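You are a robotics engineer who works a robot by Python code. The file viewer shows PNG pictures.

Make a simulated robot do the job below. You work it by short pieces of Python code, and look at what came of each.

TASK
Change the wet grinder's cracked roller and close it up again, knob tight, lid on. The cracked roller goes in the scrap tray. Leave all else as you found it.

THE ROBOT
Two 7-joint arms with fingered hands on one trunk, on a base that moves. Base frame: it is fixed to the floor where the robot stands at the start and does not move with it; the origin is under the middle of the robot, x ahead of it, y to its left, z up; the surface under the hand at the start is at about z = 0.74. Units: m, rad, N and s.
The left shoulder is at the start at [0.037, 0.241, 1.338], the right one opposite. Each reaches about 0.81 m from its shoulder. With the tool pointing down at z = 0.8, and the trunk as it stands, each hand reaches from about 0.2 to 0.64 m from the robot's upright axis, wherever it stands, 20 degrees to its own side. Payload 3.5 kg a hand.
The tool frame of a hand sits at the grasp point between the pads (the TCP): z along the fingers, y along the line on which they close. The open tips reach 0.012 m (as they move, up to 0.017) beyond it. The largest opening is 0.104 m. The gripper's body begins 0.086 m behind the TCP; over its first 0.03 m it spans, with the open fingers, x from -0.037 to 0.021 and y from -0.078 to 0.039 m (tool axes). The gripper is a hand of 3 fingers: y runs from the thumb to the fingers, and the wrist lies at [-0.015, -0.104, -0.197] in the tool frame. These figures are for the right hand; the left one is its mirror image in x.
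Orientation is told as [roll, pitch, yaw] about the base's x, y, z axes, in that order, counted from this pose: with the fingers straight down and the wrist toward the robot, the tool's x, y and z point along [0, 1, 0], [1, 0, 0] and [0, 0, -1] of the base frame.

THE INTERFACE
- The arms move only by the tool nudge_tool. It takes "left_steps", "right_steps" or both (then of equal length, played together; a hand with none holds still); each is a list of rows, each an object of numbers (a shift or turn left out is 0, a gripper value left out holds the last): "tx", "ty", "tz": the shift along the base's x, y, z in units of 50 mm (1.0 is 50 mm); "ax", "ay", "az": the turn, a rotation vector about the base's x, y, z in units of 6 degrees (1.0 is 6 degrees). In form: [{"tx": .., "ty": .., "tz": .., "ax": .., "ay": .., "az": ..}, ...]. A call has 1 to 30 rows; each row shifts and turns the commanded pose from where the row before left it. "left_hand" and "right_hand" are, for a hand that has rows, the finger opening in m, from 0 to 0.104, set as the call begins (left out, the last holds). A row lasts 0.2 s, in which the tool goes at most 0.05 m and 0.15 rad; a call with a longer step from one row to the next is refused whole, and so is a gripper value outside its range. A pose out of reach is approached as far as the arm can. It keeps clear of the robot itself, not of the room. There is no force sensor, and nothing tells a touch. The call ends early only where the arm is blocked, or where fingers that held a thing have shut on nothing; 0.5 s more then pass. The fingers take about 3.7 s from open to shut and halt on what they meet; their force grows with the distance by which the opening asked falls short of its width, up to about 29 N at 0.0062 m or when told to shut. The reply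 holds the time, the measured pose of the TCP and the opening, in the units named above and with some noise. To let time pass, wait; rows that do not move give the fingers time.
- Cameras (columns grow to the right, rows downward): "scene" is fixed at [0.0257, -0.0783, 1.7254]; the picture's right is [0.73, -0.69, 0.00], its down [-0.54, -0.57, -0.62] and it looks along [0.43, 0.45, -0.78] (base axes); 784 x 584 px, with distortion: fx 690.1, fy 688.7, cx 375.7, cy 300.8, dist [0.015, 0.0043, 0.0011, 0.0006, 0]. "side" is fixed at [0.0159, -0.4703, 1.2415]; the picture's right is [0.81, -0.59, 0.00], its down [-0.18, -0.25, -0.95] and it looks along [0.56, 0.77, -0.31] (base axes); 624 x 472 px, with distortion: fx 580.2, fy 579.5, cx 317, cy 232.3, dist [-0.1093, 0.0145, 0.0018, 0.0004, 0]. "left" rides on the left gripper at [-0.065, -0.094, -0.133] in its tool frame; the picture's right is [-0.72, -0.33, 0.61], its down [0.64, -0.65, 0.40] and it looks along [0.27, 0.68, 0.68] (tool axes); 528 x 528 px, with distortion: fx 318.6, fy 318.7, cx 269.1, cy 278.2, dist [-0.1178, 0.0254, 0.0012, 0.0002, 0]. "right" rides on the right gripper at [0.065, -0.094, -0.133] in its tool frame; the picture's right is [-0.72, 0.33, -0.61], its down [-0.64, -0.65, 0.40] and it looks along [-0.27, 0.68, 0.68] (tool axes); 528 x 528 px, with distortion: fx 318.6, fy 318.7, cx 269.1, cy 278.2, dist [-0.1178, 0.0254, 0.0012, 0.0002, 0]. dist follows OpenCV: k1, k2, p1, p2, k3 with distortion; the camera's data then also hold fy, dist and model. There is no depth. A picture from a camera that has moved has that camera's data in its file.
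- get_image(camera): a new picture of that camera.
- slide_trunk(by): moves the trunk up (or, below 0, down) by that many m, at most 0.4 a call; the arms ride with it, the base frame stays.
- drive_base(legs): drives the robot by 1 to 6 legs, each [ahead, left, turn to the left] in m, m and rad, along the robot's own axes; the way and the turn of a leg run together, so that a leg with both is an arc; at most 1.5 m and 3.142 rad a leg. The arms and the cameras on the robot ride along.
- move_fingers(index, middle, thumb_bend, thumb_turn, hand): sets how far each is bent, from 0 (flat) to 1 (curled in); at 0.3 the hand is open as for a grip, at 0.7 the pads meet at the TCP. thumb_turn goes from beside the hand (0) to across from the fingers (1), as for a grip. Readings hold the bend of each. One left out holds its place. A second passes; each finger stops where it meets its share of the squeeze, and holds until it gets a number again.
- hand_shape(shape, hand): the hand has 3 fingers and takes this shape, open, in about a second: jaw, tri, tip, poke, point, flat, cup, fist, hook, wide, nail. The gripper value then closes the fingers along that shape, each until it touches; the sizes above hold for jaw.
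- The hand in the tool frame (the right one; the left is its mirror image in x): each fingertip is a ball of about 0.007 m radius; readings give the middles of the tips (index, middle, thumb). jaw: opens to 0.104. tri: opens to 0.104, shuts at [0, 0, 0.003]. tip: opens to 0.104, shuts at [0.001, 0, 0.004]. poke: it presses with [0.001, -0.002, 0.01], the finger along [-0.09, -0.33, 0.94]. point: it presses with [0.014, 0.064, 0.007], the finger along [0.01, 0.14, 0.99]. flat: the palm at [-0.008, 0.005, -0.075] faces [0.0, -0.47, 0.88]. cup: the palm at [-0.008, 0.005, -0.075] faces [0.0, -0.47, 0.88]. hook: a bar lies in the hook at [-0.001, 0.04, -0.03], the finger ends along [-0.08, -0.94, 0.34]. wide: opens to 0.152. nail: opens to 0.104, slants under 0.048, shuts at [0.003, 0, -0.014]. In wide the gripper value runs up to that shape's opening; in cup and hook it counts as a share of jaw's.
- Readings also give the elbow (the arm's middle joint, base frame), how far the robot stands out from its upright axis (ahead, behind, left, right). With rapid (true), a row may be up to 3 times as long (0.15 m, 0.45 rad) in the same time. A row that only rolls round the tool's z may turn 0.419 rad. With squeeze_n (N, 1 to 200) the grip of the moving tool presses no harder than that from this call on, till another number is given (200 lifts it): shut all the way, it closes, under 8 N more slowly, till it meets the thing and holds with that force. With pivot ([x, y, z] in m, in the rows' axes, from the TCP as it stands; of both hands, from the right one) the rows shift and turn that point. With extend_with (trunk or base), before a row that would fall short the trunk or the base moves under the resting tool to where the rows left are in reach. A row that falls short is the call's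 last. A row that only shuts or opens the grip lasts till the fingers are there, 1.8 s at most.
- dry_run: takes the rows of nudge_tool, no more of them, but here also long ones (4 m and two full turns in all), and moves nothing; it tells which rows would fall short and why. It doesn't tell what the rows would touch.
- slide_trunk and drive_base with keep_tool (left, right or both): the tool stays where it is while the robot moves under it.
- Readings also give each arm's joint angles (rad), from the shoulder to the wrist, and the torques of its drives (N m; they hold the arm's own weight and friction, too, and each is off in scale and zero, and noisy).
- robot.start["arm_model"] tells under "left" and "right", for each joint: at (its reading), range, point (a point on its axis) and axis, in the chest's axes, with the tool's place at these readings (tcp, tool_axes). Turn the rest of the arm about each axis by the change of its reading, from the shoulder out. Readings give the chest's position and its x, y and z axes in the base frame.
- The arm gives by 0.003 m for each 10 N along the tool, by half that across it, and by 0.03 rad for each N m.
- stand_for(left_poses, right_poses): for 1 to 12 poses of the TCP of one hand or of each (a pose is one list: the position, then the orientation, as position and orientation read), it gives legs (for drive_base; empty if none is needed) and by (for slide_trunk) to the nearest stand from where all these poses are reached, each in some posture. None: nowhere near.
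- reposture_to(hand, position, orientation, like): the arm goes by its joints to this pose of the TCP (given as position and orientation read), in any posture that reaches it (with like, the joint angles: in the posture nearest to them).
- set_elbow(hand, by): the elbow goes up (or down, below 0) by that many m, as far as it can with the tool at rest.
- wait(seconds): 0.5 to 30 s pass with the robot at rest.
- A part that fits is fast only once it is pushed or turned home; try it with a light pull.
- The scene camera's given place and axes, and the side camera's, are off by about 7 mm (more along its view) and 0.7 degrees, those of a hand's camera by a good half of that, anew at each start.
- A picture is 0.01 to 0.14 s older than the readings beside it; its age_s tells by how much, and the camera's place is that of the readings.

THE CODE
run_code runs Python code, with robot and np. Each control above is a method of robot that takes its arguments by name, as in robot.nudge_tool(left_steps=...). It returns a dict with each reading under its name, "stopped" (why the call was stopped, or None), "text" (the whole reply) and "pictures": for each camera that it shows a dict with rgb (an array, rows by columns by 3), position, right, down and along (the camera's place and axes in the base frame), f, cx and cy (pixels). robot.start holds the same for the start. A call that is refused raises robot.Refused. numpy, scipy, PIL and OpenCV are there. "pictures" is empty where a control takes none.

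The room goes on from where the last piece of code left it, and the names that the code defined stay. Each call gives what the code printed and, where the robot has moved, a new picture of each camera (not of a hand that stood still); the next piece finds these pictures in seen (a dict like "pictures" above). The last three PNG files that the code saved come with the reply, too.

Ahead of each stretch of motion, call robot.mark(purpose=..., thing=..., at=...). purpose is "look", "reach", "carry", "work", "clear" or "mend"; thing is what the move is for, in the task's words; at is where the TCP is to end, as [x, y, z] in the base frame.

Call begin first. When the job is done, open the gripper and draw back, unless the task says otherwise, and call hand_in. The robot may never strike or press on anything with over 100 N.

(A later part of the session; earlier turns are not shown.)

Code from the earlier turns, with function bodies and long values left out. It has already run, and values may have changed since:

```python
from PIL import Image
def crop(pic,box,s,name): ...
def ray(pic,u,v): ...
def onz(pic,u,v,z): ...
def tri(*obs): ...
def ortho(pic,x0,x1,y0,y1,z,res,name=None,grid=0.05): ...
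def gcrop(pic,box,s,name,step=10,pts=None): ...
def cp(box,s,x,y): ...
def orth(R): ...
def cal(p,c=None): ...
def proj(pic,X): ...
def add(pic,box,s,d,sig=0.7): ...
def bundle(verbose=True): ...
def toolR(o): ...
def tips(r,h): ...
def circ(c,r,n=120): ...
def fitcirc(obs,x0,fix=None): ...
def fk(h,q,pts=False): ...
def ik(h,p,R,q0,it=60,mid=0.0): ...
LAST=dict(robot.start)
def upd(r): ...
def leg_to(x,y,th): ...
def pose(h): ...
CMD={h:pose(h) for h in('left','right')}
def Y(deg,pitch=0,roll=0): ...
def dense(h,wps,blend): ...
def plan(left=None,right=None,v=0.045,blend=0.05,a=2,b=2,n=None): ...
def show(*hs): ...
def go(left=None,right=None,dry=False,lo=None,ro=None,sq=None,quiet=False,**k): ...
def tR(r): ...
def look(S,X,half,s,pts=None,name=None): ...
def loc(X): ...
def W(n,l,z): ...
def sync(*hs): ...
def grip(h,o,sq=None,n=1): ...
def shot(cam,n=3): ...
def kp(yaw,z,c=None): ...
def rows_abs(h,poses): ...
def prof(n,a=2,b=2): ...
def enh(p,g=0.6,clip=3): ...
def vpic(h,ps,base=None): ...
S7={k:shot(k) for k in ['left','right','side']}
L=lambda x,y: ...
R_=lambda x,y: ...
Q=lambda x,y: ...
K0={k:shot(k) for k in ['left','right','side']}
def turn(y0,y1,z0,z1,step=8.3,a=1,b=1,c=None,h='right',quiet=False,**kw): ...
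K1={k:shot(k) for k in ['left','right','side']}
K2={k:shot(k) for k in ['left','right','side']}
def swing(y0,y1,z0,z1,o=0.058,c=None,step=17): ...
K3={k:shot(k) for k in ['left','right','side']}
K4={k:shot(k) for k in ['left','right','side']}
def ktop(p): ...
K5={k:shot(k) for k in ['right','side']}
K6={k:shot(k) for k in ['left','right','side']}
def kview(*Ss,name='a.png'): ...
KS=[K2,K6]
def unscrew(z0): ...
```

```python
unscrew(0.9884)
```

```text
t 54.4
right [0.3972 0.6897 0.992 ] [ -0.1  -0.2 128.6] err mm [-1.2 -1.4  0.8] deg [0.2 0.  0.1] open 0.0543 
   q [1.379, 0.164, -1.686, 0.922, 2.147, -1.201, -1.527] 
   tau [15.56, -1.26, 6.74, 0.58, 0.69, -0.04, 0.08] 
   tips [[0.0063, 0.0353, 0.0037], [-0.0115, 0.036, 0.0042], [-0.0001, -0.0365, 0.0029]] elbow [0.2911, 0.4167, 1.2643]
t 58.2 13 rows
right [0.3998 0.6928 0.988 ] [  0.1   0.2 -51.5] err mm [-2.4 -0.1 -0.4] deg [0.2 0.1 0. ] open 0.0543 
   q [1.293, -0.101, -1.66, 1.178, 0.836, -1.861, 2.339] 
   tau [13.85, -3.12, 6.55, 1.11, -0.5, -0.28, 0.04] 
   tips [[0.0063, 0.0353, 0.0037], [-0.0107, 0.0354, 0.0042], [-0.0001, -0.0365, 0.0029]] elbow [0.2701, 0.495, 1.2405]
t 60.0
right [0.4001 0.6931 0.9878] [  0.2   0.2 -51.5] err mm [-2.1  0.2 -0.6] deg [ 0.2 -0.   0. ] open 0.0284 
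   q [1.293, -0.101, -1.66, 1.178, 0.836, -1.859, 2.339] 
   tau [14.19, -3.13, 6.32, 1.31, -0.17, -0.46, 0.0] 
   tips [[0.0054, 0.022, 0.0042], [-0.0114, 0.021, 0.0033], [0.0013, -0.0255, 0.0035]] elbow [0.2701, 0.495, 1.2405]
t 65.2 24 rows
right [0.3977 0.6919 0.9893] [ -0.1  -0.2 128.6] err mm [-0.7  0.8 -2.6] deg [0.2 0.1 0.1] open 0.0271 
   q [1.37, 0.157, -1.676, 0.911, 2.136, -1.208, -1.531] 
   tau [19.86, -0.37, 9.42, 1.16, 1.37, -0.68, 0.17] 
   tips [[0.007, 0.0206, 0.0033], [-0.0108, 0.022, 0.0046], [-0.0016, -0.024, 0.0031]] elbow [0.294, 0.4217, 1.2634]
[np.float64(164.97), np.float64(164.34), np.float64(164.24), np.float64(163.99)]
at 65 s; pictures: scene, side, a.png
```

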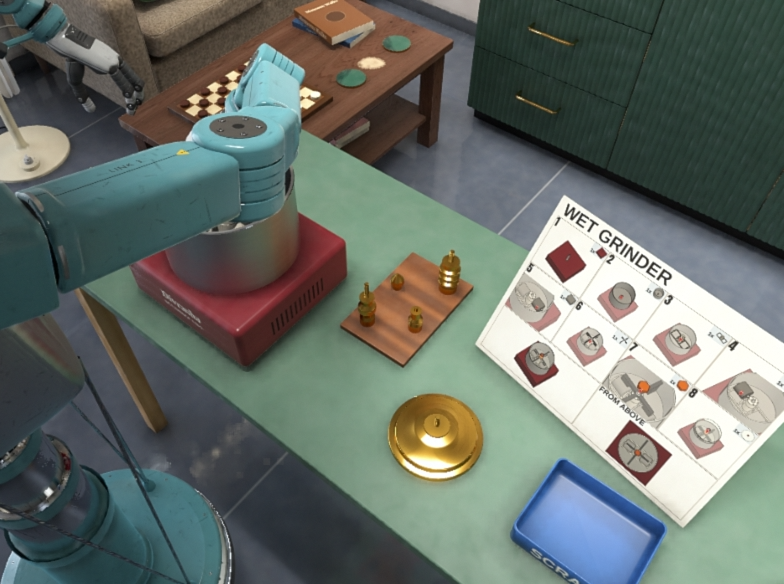

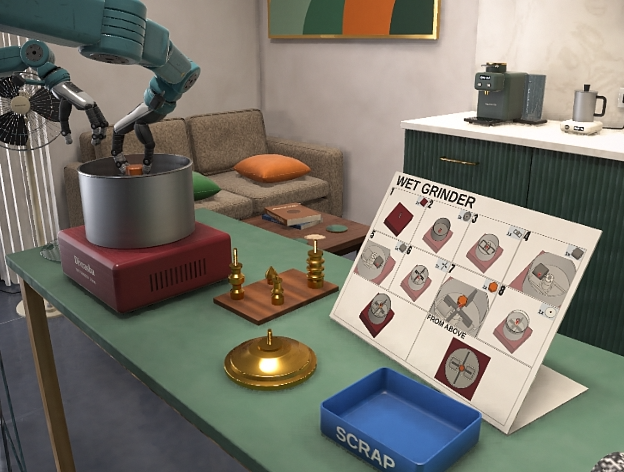

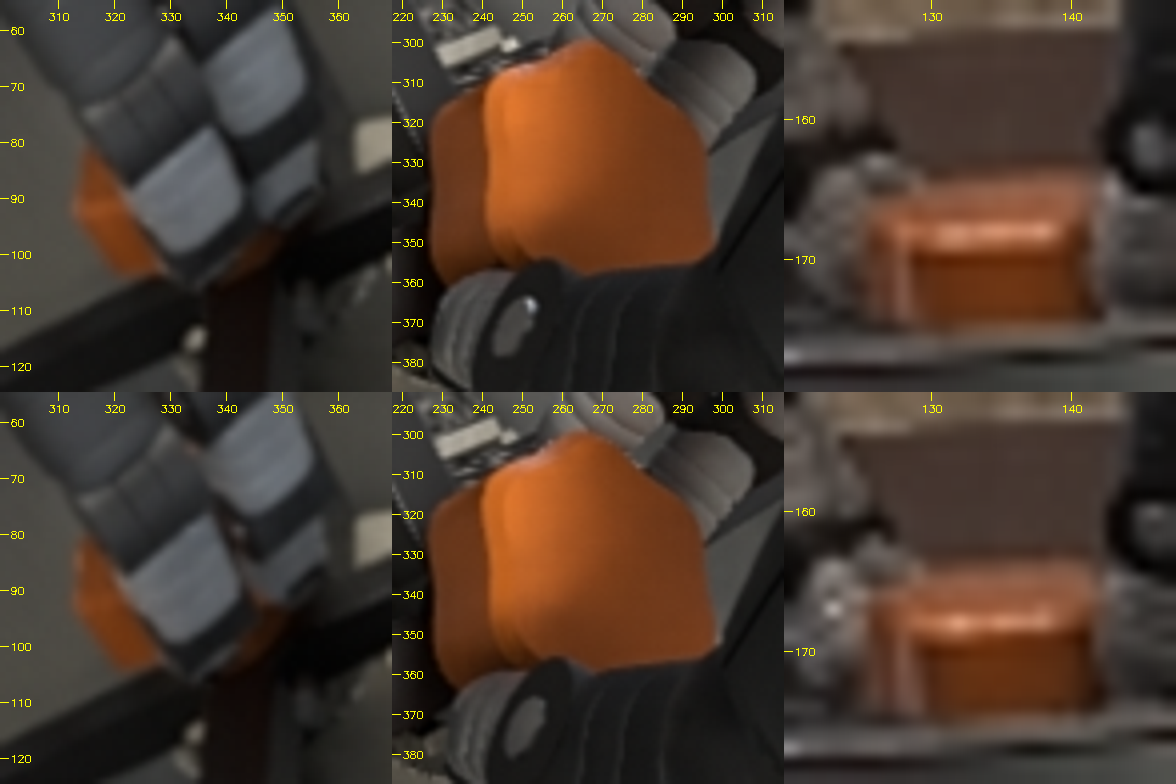

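```python
def jac(h,q):
    CHn=np.array(LAST['chest axes']).T;p,R=fk(h,q);J=np.zeros((6,7))
    for i in range(7):
        d=np.array(q,float);d[i]+=1e-5;p2,R2=fk(h,d);Wm=R2@np.linalg.inv(R);J[:,i]=np.r_[CHn@(p2-p),CHn@(0.5*np.array([Wm[2,1]-Wm[1,2],Wm[0,2]-Wm[2,0],Wm[1,0]-Wm[0,1]]))]/1e-5
    return J
SIG=np.array([.4,.4,.25,.25,.1,.07,.04])
def wrench(h,tau0,tau=None,q=None):
    tau=np.array(LAST[h+'_joint torques'] if tau is None else tau);J=jac(h,LAST[h+'_joint angles'] if q is None else q)
    A=np.vstack([J.T/SIG[:,None],np.diag([0,0,0,1/.15,1/.15,1/.6])]);b=np.r_[(tau-np.array(tau0))/SIG,np.zeros(6)]
    return np.round(np.linalg.lstsq(A,b,rcond=None)[0],2)
T128=np.mean([[15.7,-1.45,6.68,0.72,0.69,-0.01,0.07],[15.95,-1.3,6.71,0.7,0.69,-0.05,0.08],[15.56,-1.26,6.74,0.58,0.69,-0.04,0.08]],0)
T51=np.mean([[13.85,-3.12,6.55,1.11,-0.5,-0.28,0.04],[13.69,-2.2,6.06,1.77,-0.58,-0.22,0.08],[13.81,-2.19,6.72,1.19,-0.4,-0.36,0.09],[14.15,-2.71,6.43,1.42,-0.44,-0.33,0.09]],0)
for t in([17.68,2.07,6.84,-0.99,-0.02,-0.25,-0.01],[16.13,1.75,5.84,0.0,0.1,-1.07,0.2],[17.89,2.14,7.31,0.51,0.58,-1.23,0.23],None): print(wrench('right',T128,t))
robot.mark(purpose='work',thing='knob',at=list(map(float,kp(-51.5,0.989))))
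grip('right',0.056)
K7={k:shot(k) for k in ['left','right','side']}
swing(128.5,-51.5,CMD['right'][0][2],0.989)
K8={k:shot(k) for k in ['left','right','side']}
print([round(ktop(S['side']),2) for S in(S7,K4,K8,K3,K7)]);kview(S7,K4,K8)
```

```text
[ 3.4  -5.    3.    0.1   0.04  0.04]
[-0.53 -6.55  2.23  0.03 -0.03 -0.03]
[-0.99 -7.31  7.18  0.1  -0.05 -0.03]
[-0.6  -3.15 10.96  0.02 -0.04  0.05]
t 66.8
right [0.3977 0.6909 0.9927] [ -0.2   0.  128.6] err mm [-0.7 -0.2  0.8] deg [ 0.1 -0.2  0.1] open 0.0552 
   q [1.377, 0.161, -1.677, 0.92, 2.136, -1.208, -1.522] 
   tau [15.66, -0.69, 6.72, 0.73, 0.68, -0.01, 0.09] 
   tips [[0.0058, 0.0348, 0.0043], [-0.0109, 0.0348, 0.0041], [0.0001, -0.0363, 0.0034]] elbow [0.2911, 0.4178, 1.263]
t 69.9 13 rows
right [0.4043 0.6916 0.9893] [ -0.   -0.1 -51.6] err mm [ 2.1 -1.3  0.3] deg [-0.  -0.  -0.1] open 0.0554 
   q [1.293, -0.103, -1.656, 1.173, 0.833, -1.864, 2.332] 
   tau [13.64, -2.91, 6.42, 1.15, -0.48, -0.36, 0.1] 
   tips [[0.0058, 0.0348, 0.0043], [-0.0109, 0.0348, 0.0041], [0.0001, -0.0363, 0.0034]] elbow [0.2684, 0.4984, 1.2416]
[np.float64(165.05), np.float64(164.93), np.float64(164.04), np.float64(164.71), np.float64(163.95)]
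at 70 s; pictures: scene, right, side, a.png
```

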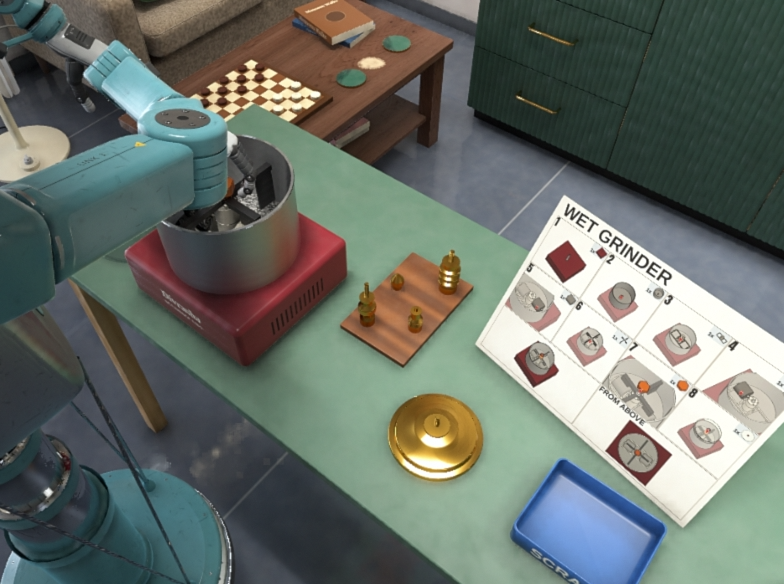

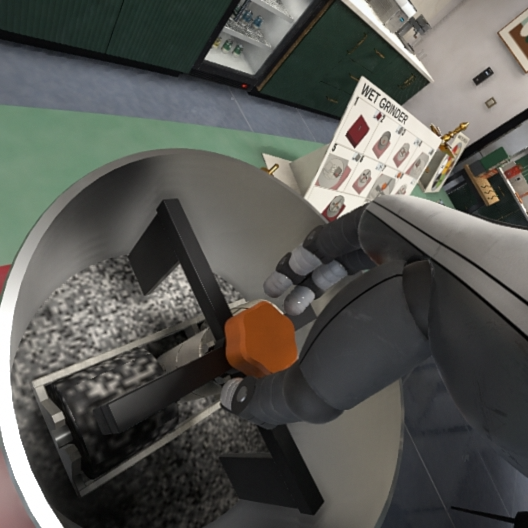

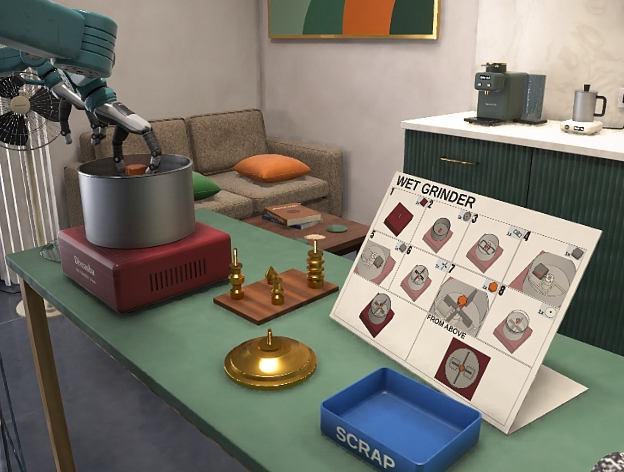

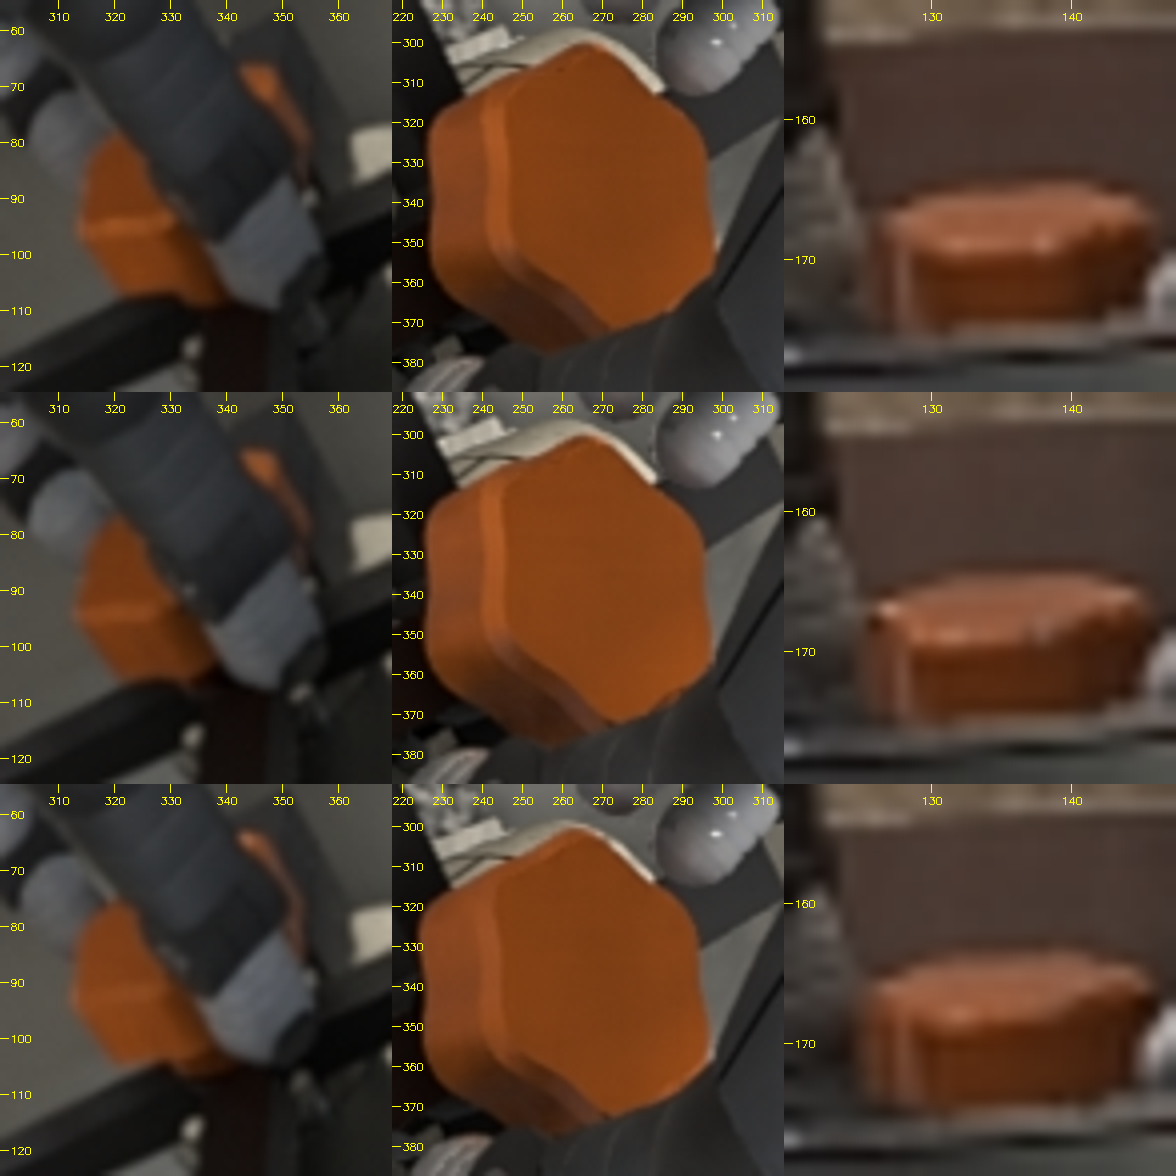

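```python
robot.mark(purpose='work',thing='knob',at=list(map(float,kp(128.5,0.9925))))
grip('right',0.0);print(wrench('right',T51))
G=np.array([0.4003,0.6924,0])
turn(-51.5,128.5,0.989,0.9922,a=2);print(wrench('right',T128))
KS.append({k:shot(k) for k in ['left','right','side']})
print([round(ktop(S['side']),2) for S in KS]);kview(*KS[-2:])
```

```text
t 71.8
right [0.4022 0.6934 0.989 ] [  0.1  -0.2 -51.5] err mm [0.  0.5 0. ] deg [-0.1 -0.2  0. ] open 0.028 
   q [1.293, -0.105, -1.656, 1.171, 0.831, -1.862, 2.33] 
   tau [14.15, -2.91, 6.21, 1.09, -0.35, -0.47, -0.01] 
   tips [[0.0063, 0.0211, 0.0042], [-0.011, 0.0208, 0.0045], [0.0004, -0.0253, 0.0025]] elbow [0.2684, 0.4984, 1.2416]
[-0.39 -0.43  0.39 -0.06  0.05  0.02]
t 76.9 24 rows
right [0.3984 0.6923 0.9905] [ -0.2  -0.2 128.4] err mm [-0.   0.8 -1.7] deg [ 0.3 -0.1 -0.1] open 0.0267 
   q [1.37, 0.162, -1.674, 0.922, 2.133, -1.201, -1.524] 
   tau [16.02, -0.7, 7.12, 1.12, 1.05, -0.82, 0.17] 
   tips [[0.0068, 0.0206, 0.0042], [-0.011, 0.0208, 0.0045], [0.0004, -0.0253, 0.0025]] elbow [0.2879, 0.4188, 1.2626]
[-2.25 -2.76  3.43  0.09  0.02  0.03]
[np.float64(164.97), np.float64(164.34), np.float64(164.24), np.float64(163.99), np.float64(163.76)]
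at 77 s; pictures: scene, right, side, a.png
```

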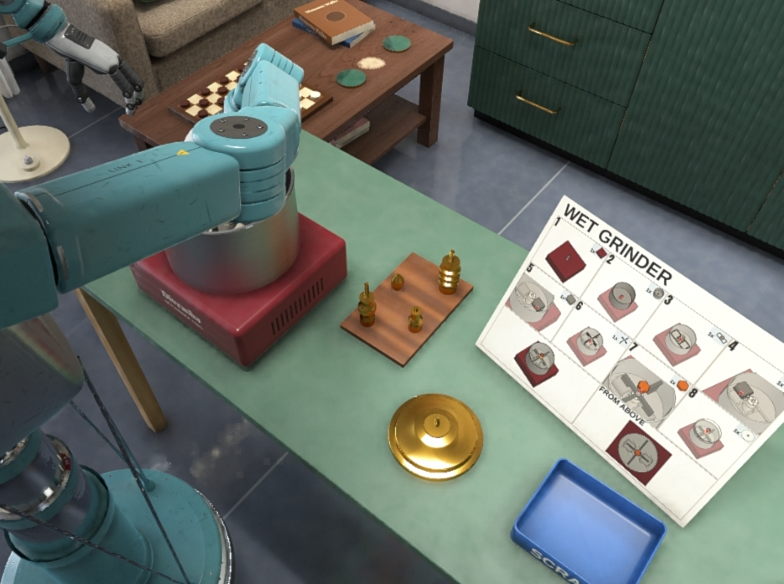

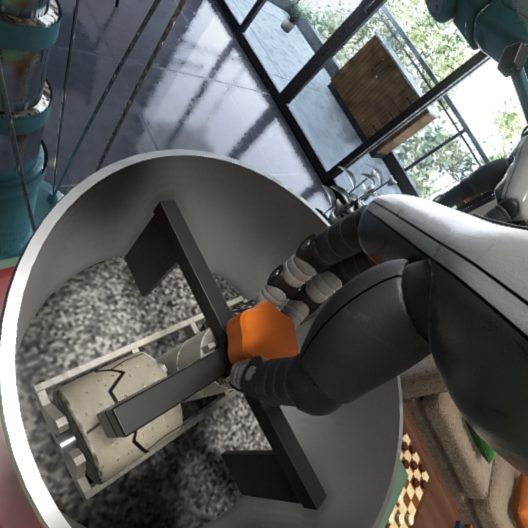

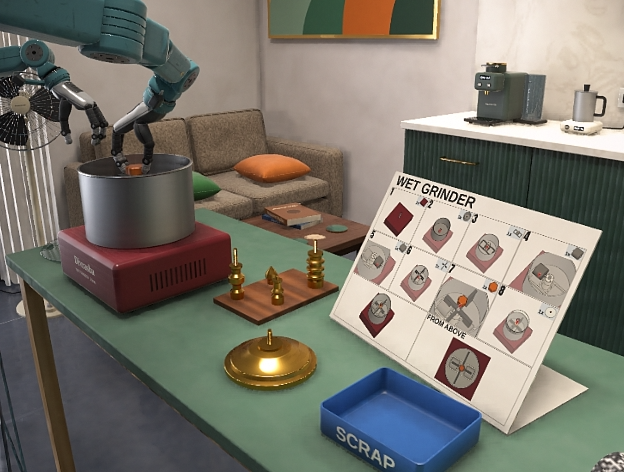

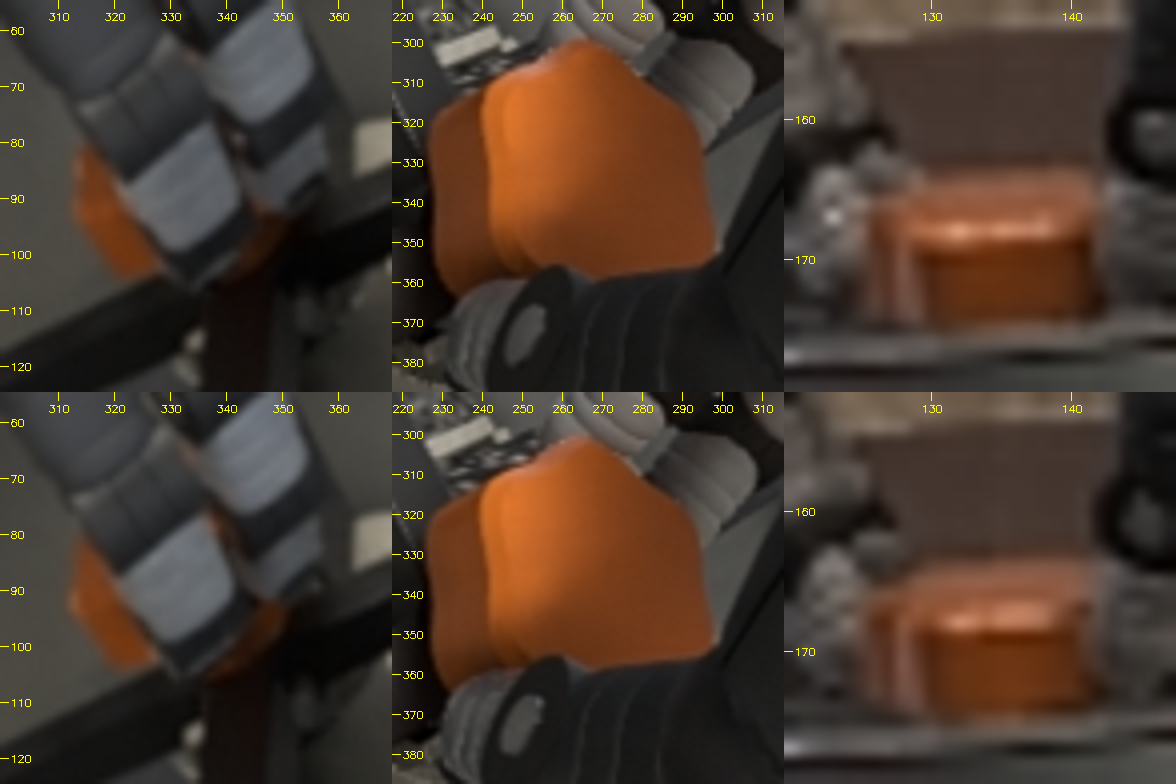

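```python
unscrew(0.9896);print(wrench('right',T128))
```

```text
t 78.3
right [0.3982 0.6914 0.9921] [ -0.2  -0.1 128.5] err mm [-0.2 -0.1 -0.1] deg [ 0.2 -0.1  0. ] open 0.0546 
   q [1.372, 0.162, -1.674, 0.92, 2.133, -1.204, -1.522] 
   tau [16.11, -1.23, 6.68, 0.87, 0.65, 0.0, 0.1] 
   tips [[0.007, 0.035, 0.0039], [-0.011, 0.035, 0.0036], [-0.0009, -0.036, 0.003]] elbow [0.2879, 0.4188, 1.2626]
t 81.4 13 rows
right [0.4003 0.6923 0.9886] [  0.1   0.1 -51.5] err mm [-1.9 -1.  -1. ] deg [ 0.1  0.  -0. ] open 0.0546 
   q [1.288, -0.101, -1.648, 1.18, 0.826, -1.869, 2.334] 
   tau [13.67, -2.74, 6.5, 1.44, -0.44, -0.35, 0.08] 
   tips [[0.0067, 0.0348, 0.0043], [-0.011, 0.035, 0.0036], [-0.0009, -0.036, 0.003]] elbow [0.2681, 0.4995, 1.2383]
t 83.0
right [0.4016 0.694  0.9895] [  0.1   0.2 -51.2] err mm [-0.6  0.7 -0.1] deg [0.2 0.1 0.3] open 0.0305 
   q [1.288, -0.101, -1.648, 1.18, 0.824, -1.868, 2.33] 
   tau [14.59, -3.35, 6.84, 1.82, -0.22, -0.46, 0.05] 
   tips [[0.0059, 0.022, 0.0043], [-0.0122, 0.0228, 0.0041], [0.0012, -0.0253, 0.003]] elbow [0.2681, 0.4995, 1.2383]
t 88.2 24 rows
right [0.3991 0.6929 0.9903] [ -0.2  -0.2 128.3] err mm [ 0.7  1.4 -2.8] deg [ 0.3  0.  -0.2] open 0.0284 
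   q [1.37, 0.159, -1.672, 0.913, 2.135, -1.204, -1.525] 
   tau [18.84, -2.64, 9.15, 2.36, 2.02, -0.7, 0.27] 
   tips [[0.007, 0.0219, 0.0034], [-0.0114, 0.0216, 0.0038], [-0.0002, -0.0235, 0.0038]] elbow [0.2916, 0.4213, 1.2638]
[np.float64(164.97), np.float64(164.34), np.float64(164.24), np.float64(163.99), np.float64(163.76), np.float64(163.1)]
[-3.53 -0.35  9.64 -0.02 -0.05  0.01]
at 88 s; pictures: scene, side, a.png
```

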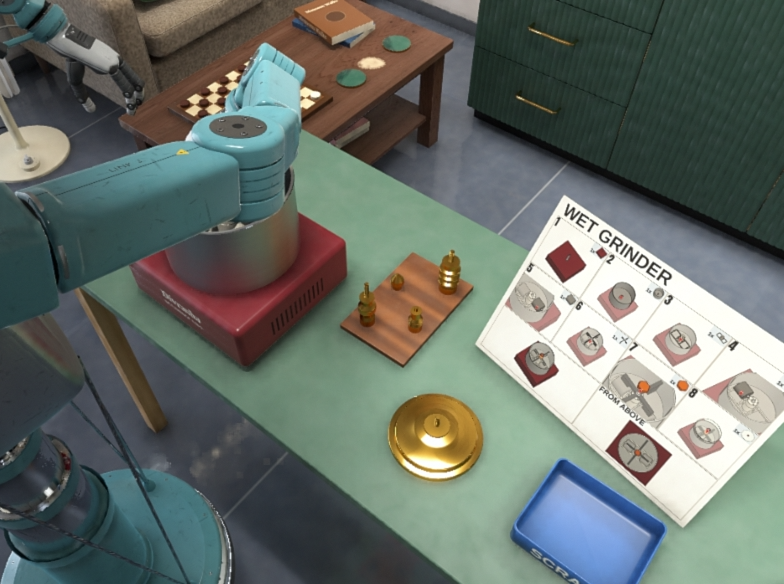

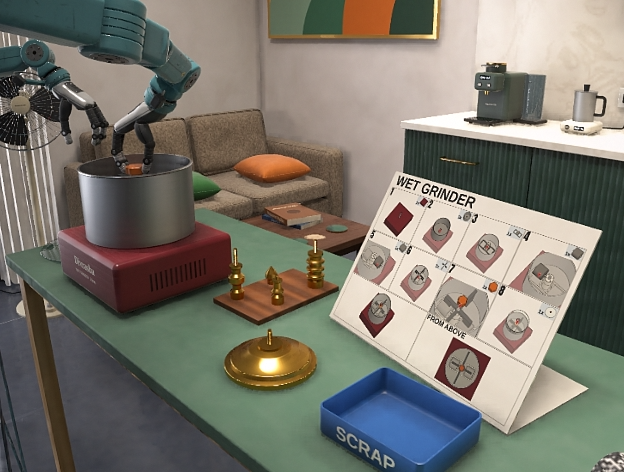

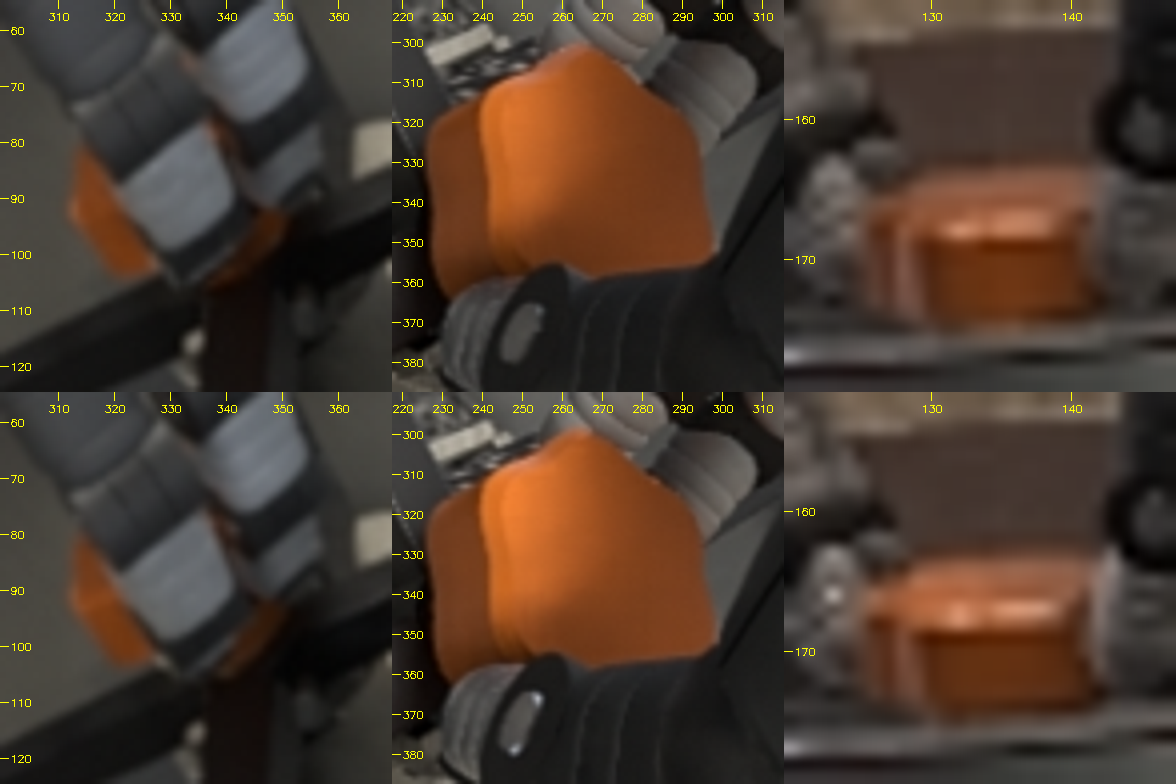

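```python
NH=6
for i in range(2):
    unscrew(0.9865+0.000625*NH);NH+=1;w=wrench('right',T128);print('HALF TURNS',NH,w)
    if w[2]<4: break
```

```text
t 89.6
right [0.3972 0.6925 0.9934] [ -0.2   0.2 128.6] err mm [-1.2  1.   0.3] deg [-0.  -0.2  0.1] open 0.0543 
   q [1.377, 0.161, -1.676, 0.927, 2.131, -1.204, -1.513] 
   tau [15.96, -0.45, 6.78, 0.74, 0.66, -0.01, 0.08] 
   tips [[0.0063, 0.0341, 0.004], [-0.0117, 0.0352, 0.0041], [-0.0005, -0.0371, 0.0033]] elbow [0.2914, 0.4188, 1.2644]
t 92.9 13 rows
right [0.4014 0.6939 0.9898] [ -0.2   0.1 -51.7] err mm [-0.8  0.6 -0.5] deg [-0.1  0.2 -0.2] open 0.0544 
   q [1.29, -0.108, -1.646, 1.169, 0.827, -1.873, 2.33] 
   tau [13.79, -3.07, 6.01, 1.2, -0.53, -0.37, 0.08] 
   tips [[0.0066, 0.035, 0.0048], [-0.0117, 0.0352, 0.0041], [0.0005, -0.0359, 0.0027]] elbow [0.2673, 0.498, 1.24]
t 94.5
right [0.402  0.6934 0.9901] [  0.   -0.2 -51.5] err mm [-0.2  0.1 -0.2] deg [-0.2 -0.1  0. ] open 0.0288 
   q [1.292, -0.106, -1.648, 1.169, 0.824, -1.871, 2.327] 
   tau [14.09, -3.43, 6.58, 1.72, -0.12, -0.28, 0.02] 
   tips [[0.0059, 0.0208, 0.0041], [-0.0108, 0.022, 0.0041], [0.0006, -0.0247, 0.0028]] elbow [0.2694, 0.4968, 1.2411]
t 99.7 24 rows
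right [0.3978 0.6917 0.9922] [ -0.1  -0.3 128.6] err mm [-0.6  0.2 -1.6] deg [0.3 0.1 0.1] open 0.027 
   q [1.379, 0.166, -1.679, 0.929, 2.142, -1.204, -1.522] 
   tau [19.56, -3.3, 11.54, 2.09, 2.32, -0.54, 0.21] 
   tips [[0.005, 0.0211, 0.0042], [-0.0108, 0.022, 0.0041], [-0.0013, -0.0235, 0.0034]] elbow [0.2917, 0.4177, 1.2645]
[np.float64(164.97), np.float64(164.34), np.float64(164.24), np.float64(163.99), np.float64(163.76), np.float64(163.1), np.float64(163.21)]
HALF TURNS 7 [-2.48  0.65 13.28 -0.    0.03  0.11]
t 101.1
right [0.3962 0.6927 0.996 ] [ -0.2  -0.2 128.5] err mm [-2.2  1.2  2.2] deg [ 0.3 -0.   0. ] open 0.0559 
   q [1.384, 0.168, -1.679, 0.941, 2.142, -1.204, -1.511] 
   tau [15.63, 0.0, 6.8, 0.71, 0.7, -0.01, 0.06] 
   tips [[0.0054, 0.0359, 0.0047], [-0.0112, 0.0351, 0.0038], [-0.0009, -0.0362, 0.0027]] elbow [0.2921, 0.4169, 1.264]
t 104.4 13 rows
right [0.4008 0.692  0.9907] [ -0.4   0.2 -51.5] err mm [-1.4 -1.3 -0.2] deg [-0.1  0.4  0. ] open 0.0558 
   q [1.3, -0.105, -1.656, 1.175, 0.846, -1.868, 2.33] 
   tau [13.83, -1.68, 5.99, 1.6, -0.59, -0.29, 0.08] 
   tips [[0.0054, 0.0359, 0.0047], [-0.0112, 0.0351, 0.0038], [-0.0009, -0.0362, 0.0027]] elbow [0.2702, 0.4981, 1.2418]
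t 106.2
right [0.4009 0.692  0.9906] [ -0.2   0.2 -51.3] err mm [-1.3 -1.3 -0.3] deg [0.  0.3 0.2] open 0.0294 
   q [1.3, -0.105, -1.658, 1.176, 0.845, -1.866, 2.33] 
   tau [13.72, -3.05, 6.55, 1.55, -0.37, -0.38, 0.09] 
   tips [[0.0067, 0.022, 0.0037], [-0.0123, 0.0216, 0.0046], [0.0008, -0.0241, 0.0018]] elbow [0.2702, 0.4981, 1.2418]
t 111.5 24 rows
right [0.3968 0.6922 0.995 ] [ -0.3   0.1 128.8] err mm [-1.6  0.7  0.6] deg [ 0.1 -0.3  0.3] open 0.027 
   q [1.382, 0.166, -1.672, 0.937, 2.131, -1.208, -1.511] 
   tau [16.58, -1.84, 6.9, 0.7, 0.8, -0.04, 0.12] 
   tips [[0.0047, 0.0204, 0.0045], [-0.0104, 0.0226, 0.0041], [-0.001, -0.0238, 0.0034]] elbow [0.296, 0.4186, 1.2638]
[np.float64(164.97), np.float64(164.34), np.float64(164.24), np.float64(163.99), np.float64(163.76), np.float64(163.1), np.float64(163.21), np.float64(160.66)]
HALF TURNS 8 [-0.05  0.28  1.27 -0.08 -0.01 -0.01]
at 112 s; pictures: scene, right, side, a.png
```

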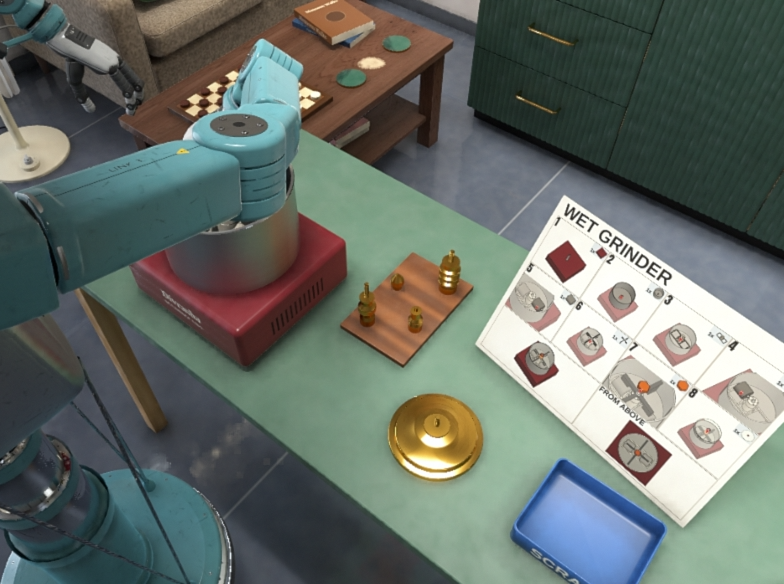

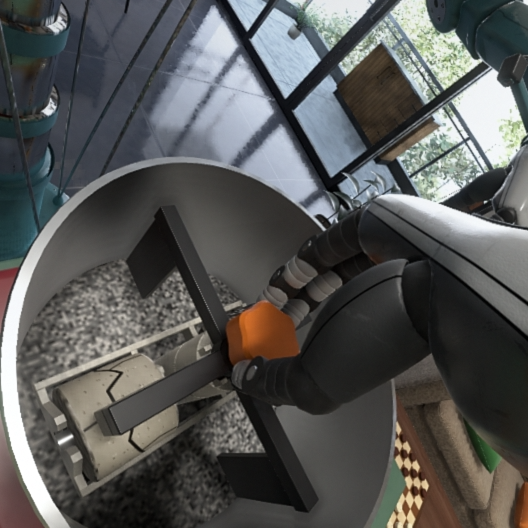

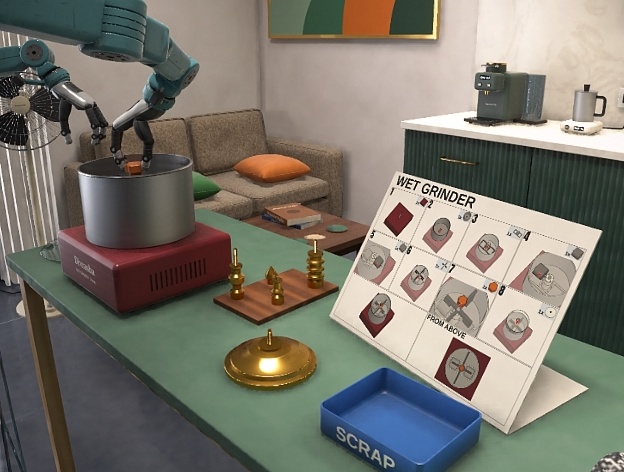

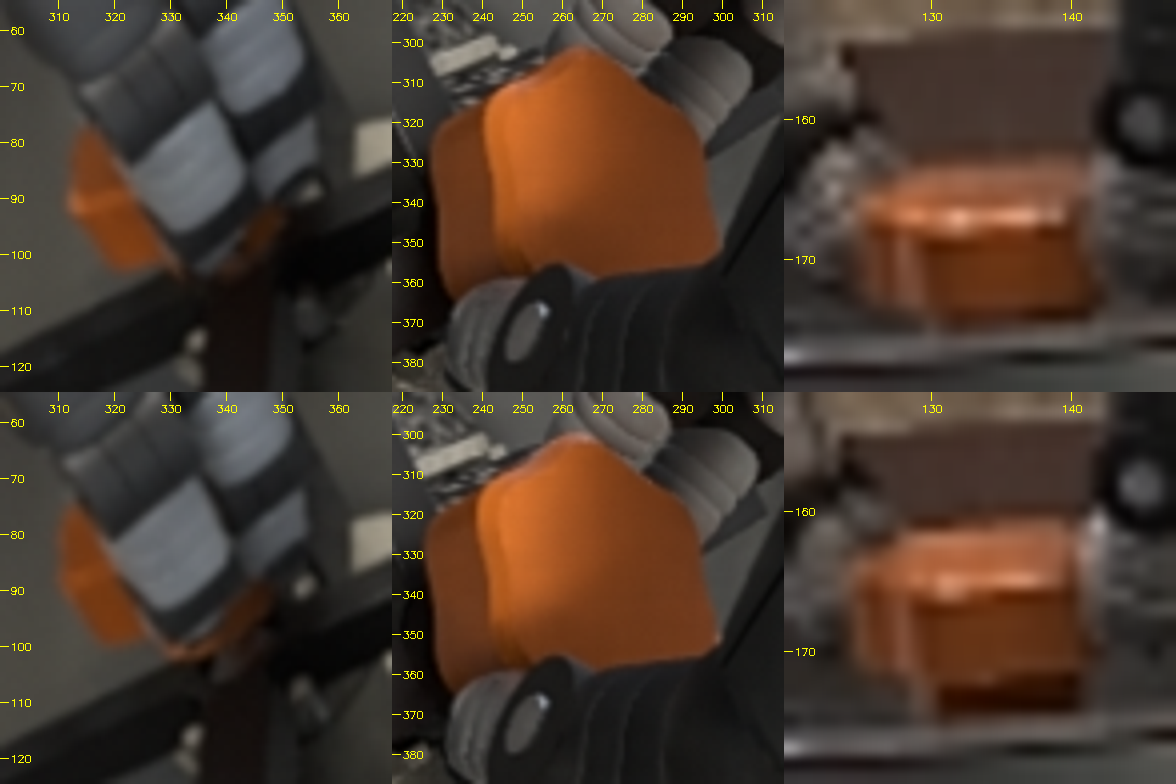

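```python
KNOB_FREE=CMD['right']
KP=W(-0.085,-0.255,0)
robot.mark(purpose='carry',thing='knob',at=list(map(float,kp(68.5,0.76,KP))))
go(right=[(CMD['right'][0]+[0,0,0.045],None)],v=0.016,a=2,b=1)
K9={k:shot(k) for k in ['left','right','side']}
look(K9,G+[0,0,1.0],0.055,560,name='a.png',pts=[G+[0,0,z] for z in np.arange(0.96,1.05,0.01)]);
```

```text
t 112.9 chest [-0.0564, 0.6307, 1.3384]
right [0.3973 0.6918 1.0403] [ -0.3   0.1 128.7] err mm [-1.1  0.3  0.9] deg [ 0.1 -0.3  0.2] open 0.027 
   q [1.471, 0.208, -1.672, 1.037, 2.162, -1.229, -1.429] 
   tau [16.35, 0.19, 7.78, 0.47, 0.74, -0.04, 0.09] 
   tips [[0.0059, 0.0215, 0.0041], [-0.0104, 0.0226, 0.0041], [0.0001, -0.0237, 0.0035]] elbow [0.2992, 0.4031, 1.2917]
left box (266, 12, 388, 134) scale 4.590163934426229
right box (140, 266, 314, 440) scale 3.218390804597701
side box (107, 135, 161, 189) scale 10.37037037037037
at 113 s; pictures: scene, right, side, a.png
```

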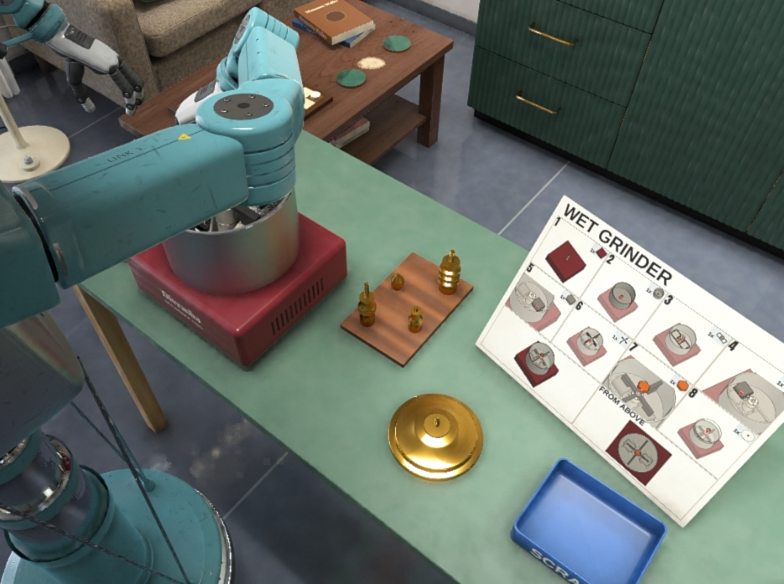

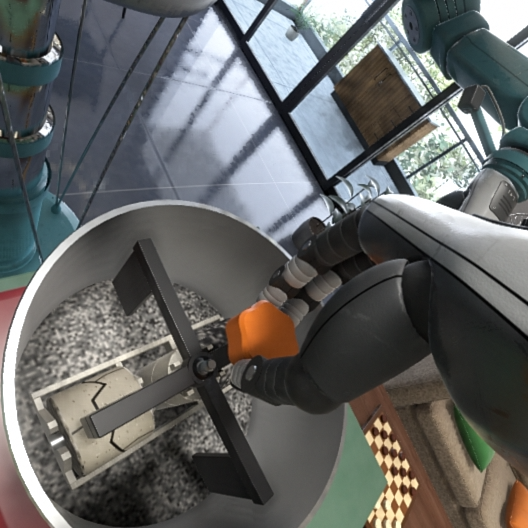

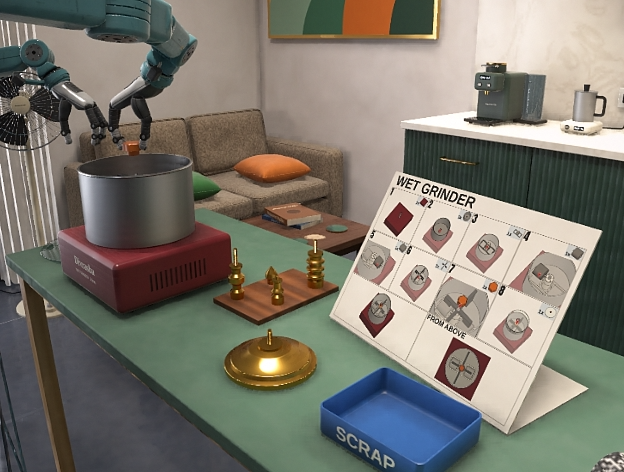

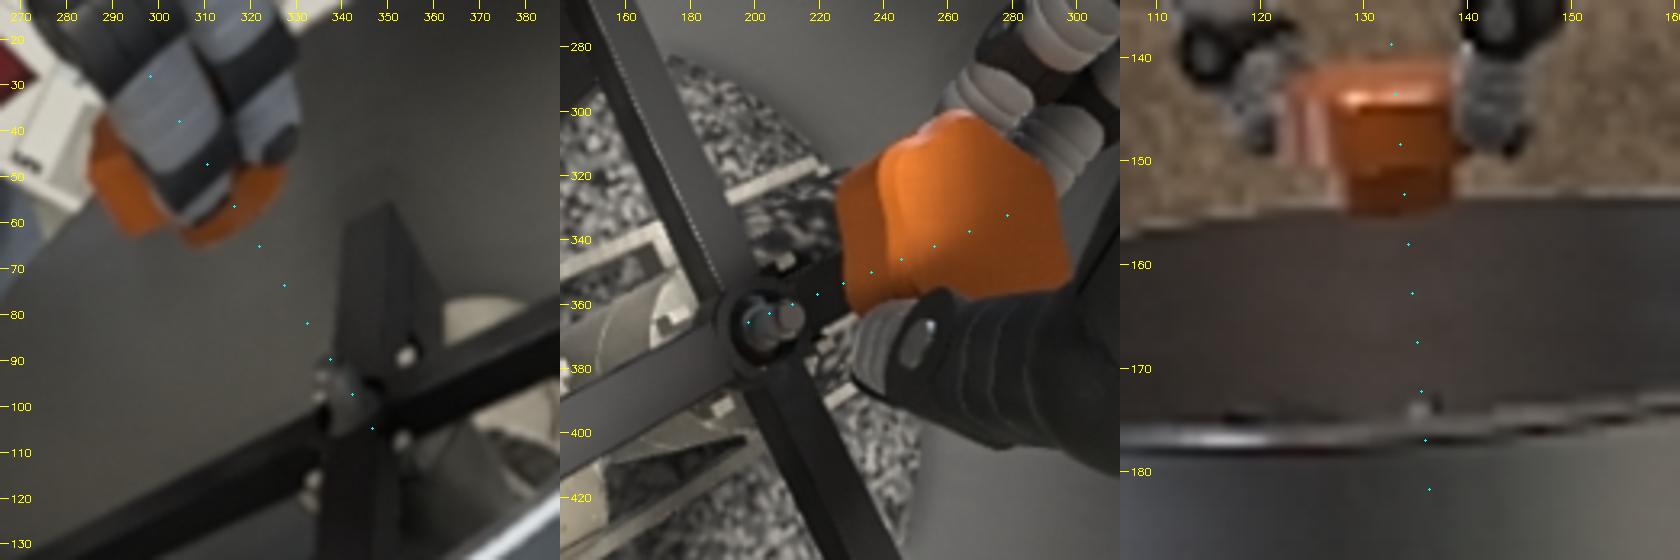

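```python
RW=[(kp(75,1.04,KP),Y(85)),(kp(68.5,0.7605,KP),Y(68.5))]
LW=[(W(0,0.10,1.04),Y(0)),(W(0,0.042,1.005),Y(8.45))]
go(left=LW,right=RW,blend=0.07,b=4,dry=True)
go(left=LW,right=RW,blend=0.07,b=4,lo=0.036)
K10={k:shot(k) for k in ['left','right','side','scene']};TK=LAST['right_joint torques']
look({k:K10[k] for k in('right','side','scene')},KP+[0,0,0.755],0.04,500,name='a.png',pts=[KP+[0,0,z] for z in np.arange(0.74,0.78,0.01)]);
gcrop(enh(K10['left']),(220,180,528,500),4,'b.png',20);
```

```text
16 rows: every row is in reach
left fingertips at the last pose, as now bent (base frame): [[0.429, 0.733, 1.0], [0.427, 0.75, 1.0], [0.359, 0.729, 1.001]]
right fingertips at the last pose, as now bent (base frame): [[0.353, 0.451, 0.758], [0.368, 0.445, 0.758], [0.341, 0.406, 0.759]]
t 116.5 chest [-0.0566, 0.6306, 1.3385]
left [0.3932 0.7338 1.004 ] [0.1 0.1 8.5] err mm [-0.9 -0.1 -1. ] deg [0.  0.1 0.1] open 0.0355 
   q [0.752, 0.223, -0.993, 1.784, 0.173, -1.63, 1.007] 
   tau [10.13, -1.24, 3.63, 3.1, -0.58, 0.61, -0.25] 
   tips [[-0.0059, 0.0243, 0.0036], [0.011, 0.0248, 0.0041], [-0.0003, -0.0259, 0.0032]] elbow [0.1236, 0.9461, 1.1182]
right [0.3503 0.4291 0.7637] [-0.4 -0.1 68.6] err mm [-1.7  0.2  3.2] deg [-0.1 -0.4  0.1] open 0.0269 
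   q [0.778, 0.836, -1.644, 1.258, 2.147, -0.286, -1.332] 
   tau [9.64, 7.15, 5.07, 2.09, 0.19, 0.15, 0.09] 
   tips [[0.0062, 0.0214, 0.0037], [-0.0104, 0.0226, 0.0041], [0.0001, -0.0237, 0.0035]] elbow [0.1751, 0.2126, 1.1701]
right box (186, 267, 330, 411) scale 3.4722222222222223
side box (149, 302, 195, 348) scale 10.869565217391305
scene box (289, 360, 337, 408) scale 10.416666666666666
at 117 s; pictures: scene, right, left, side, a.png, b.png
```

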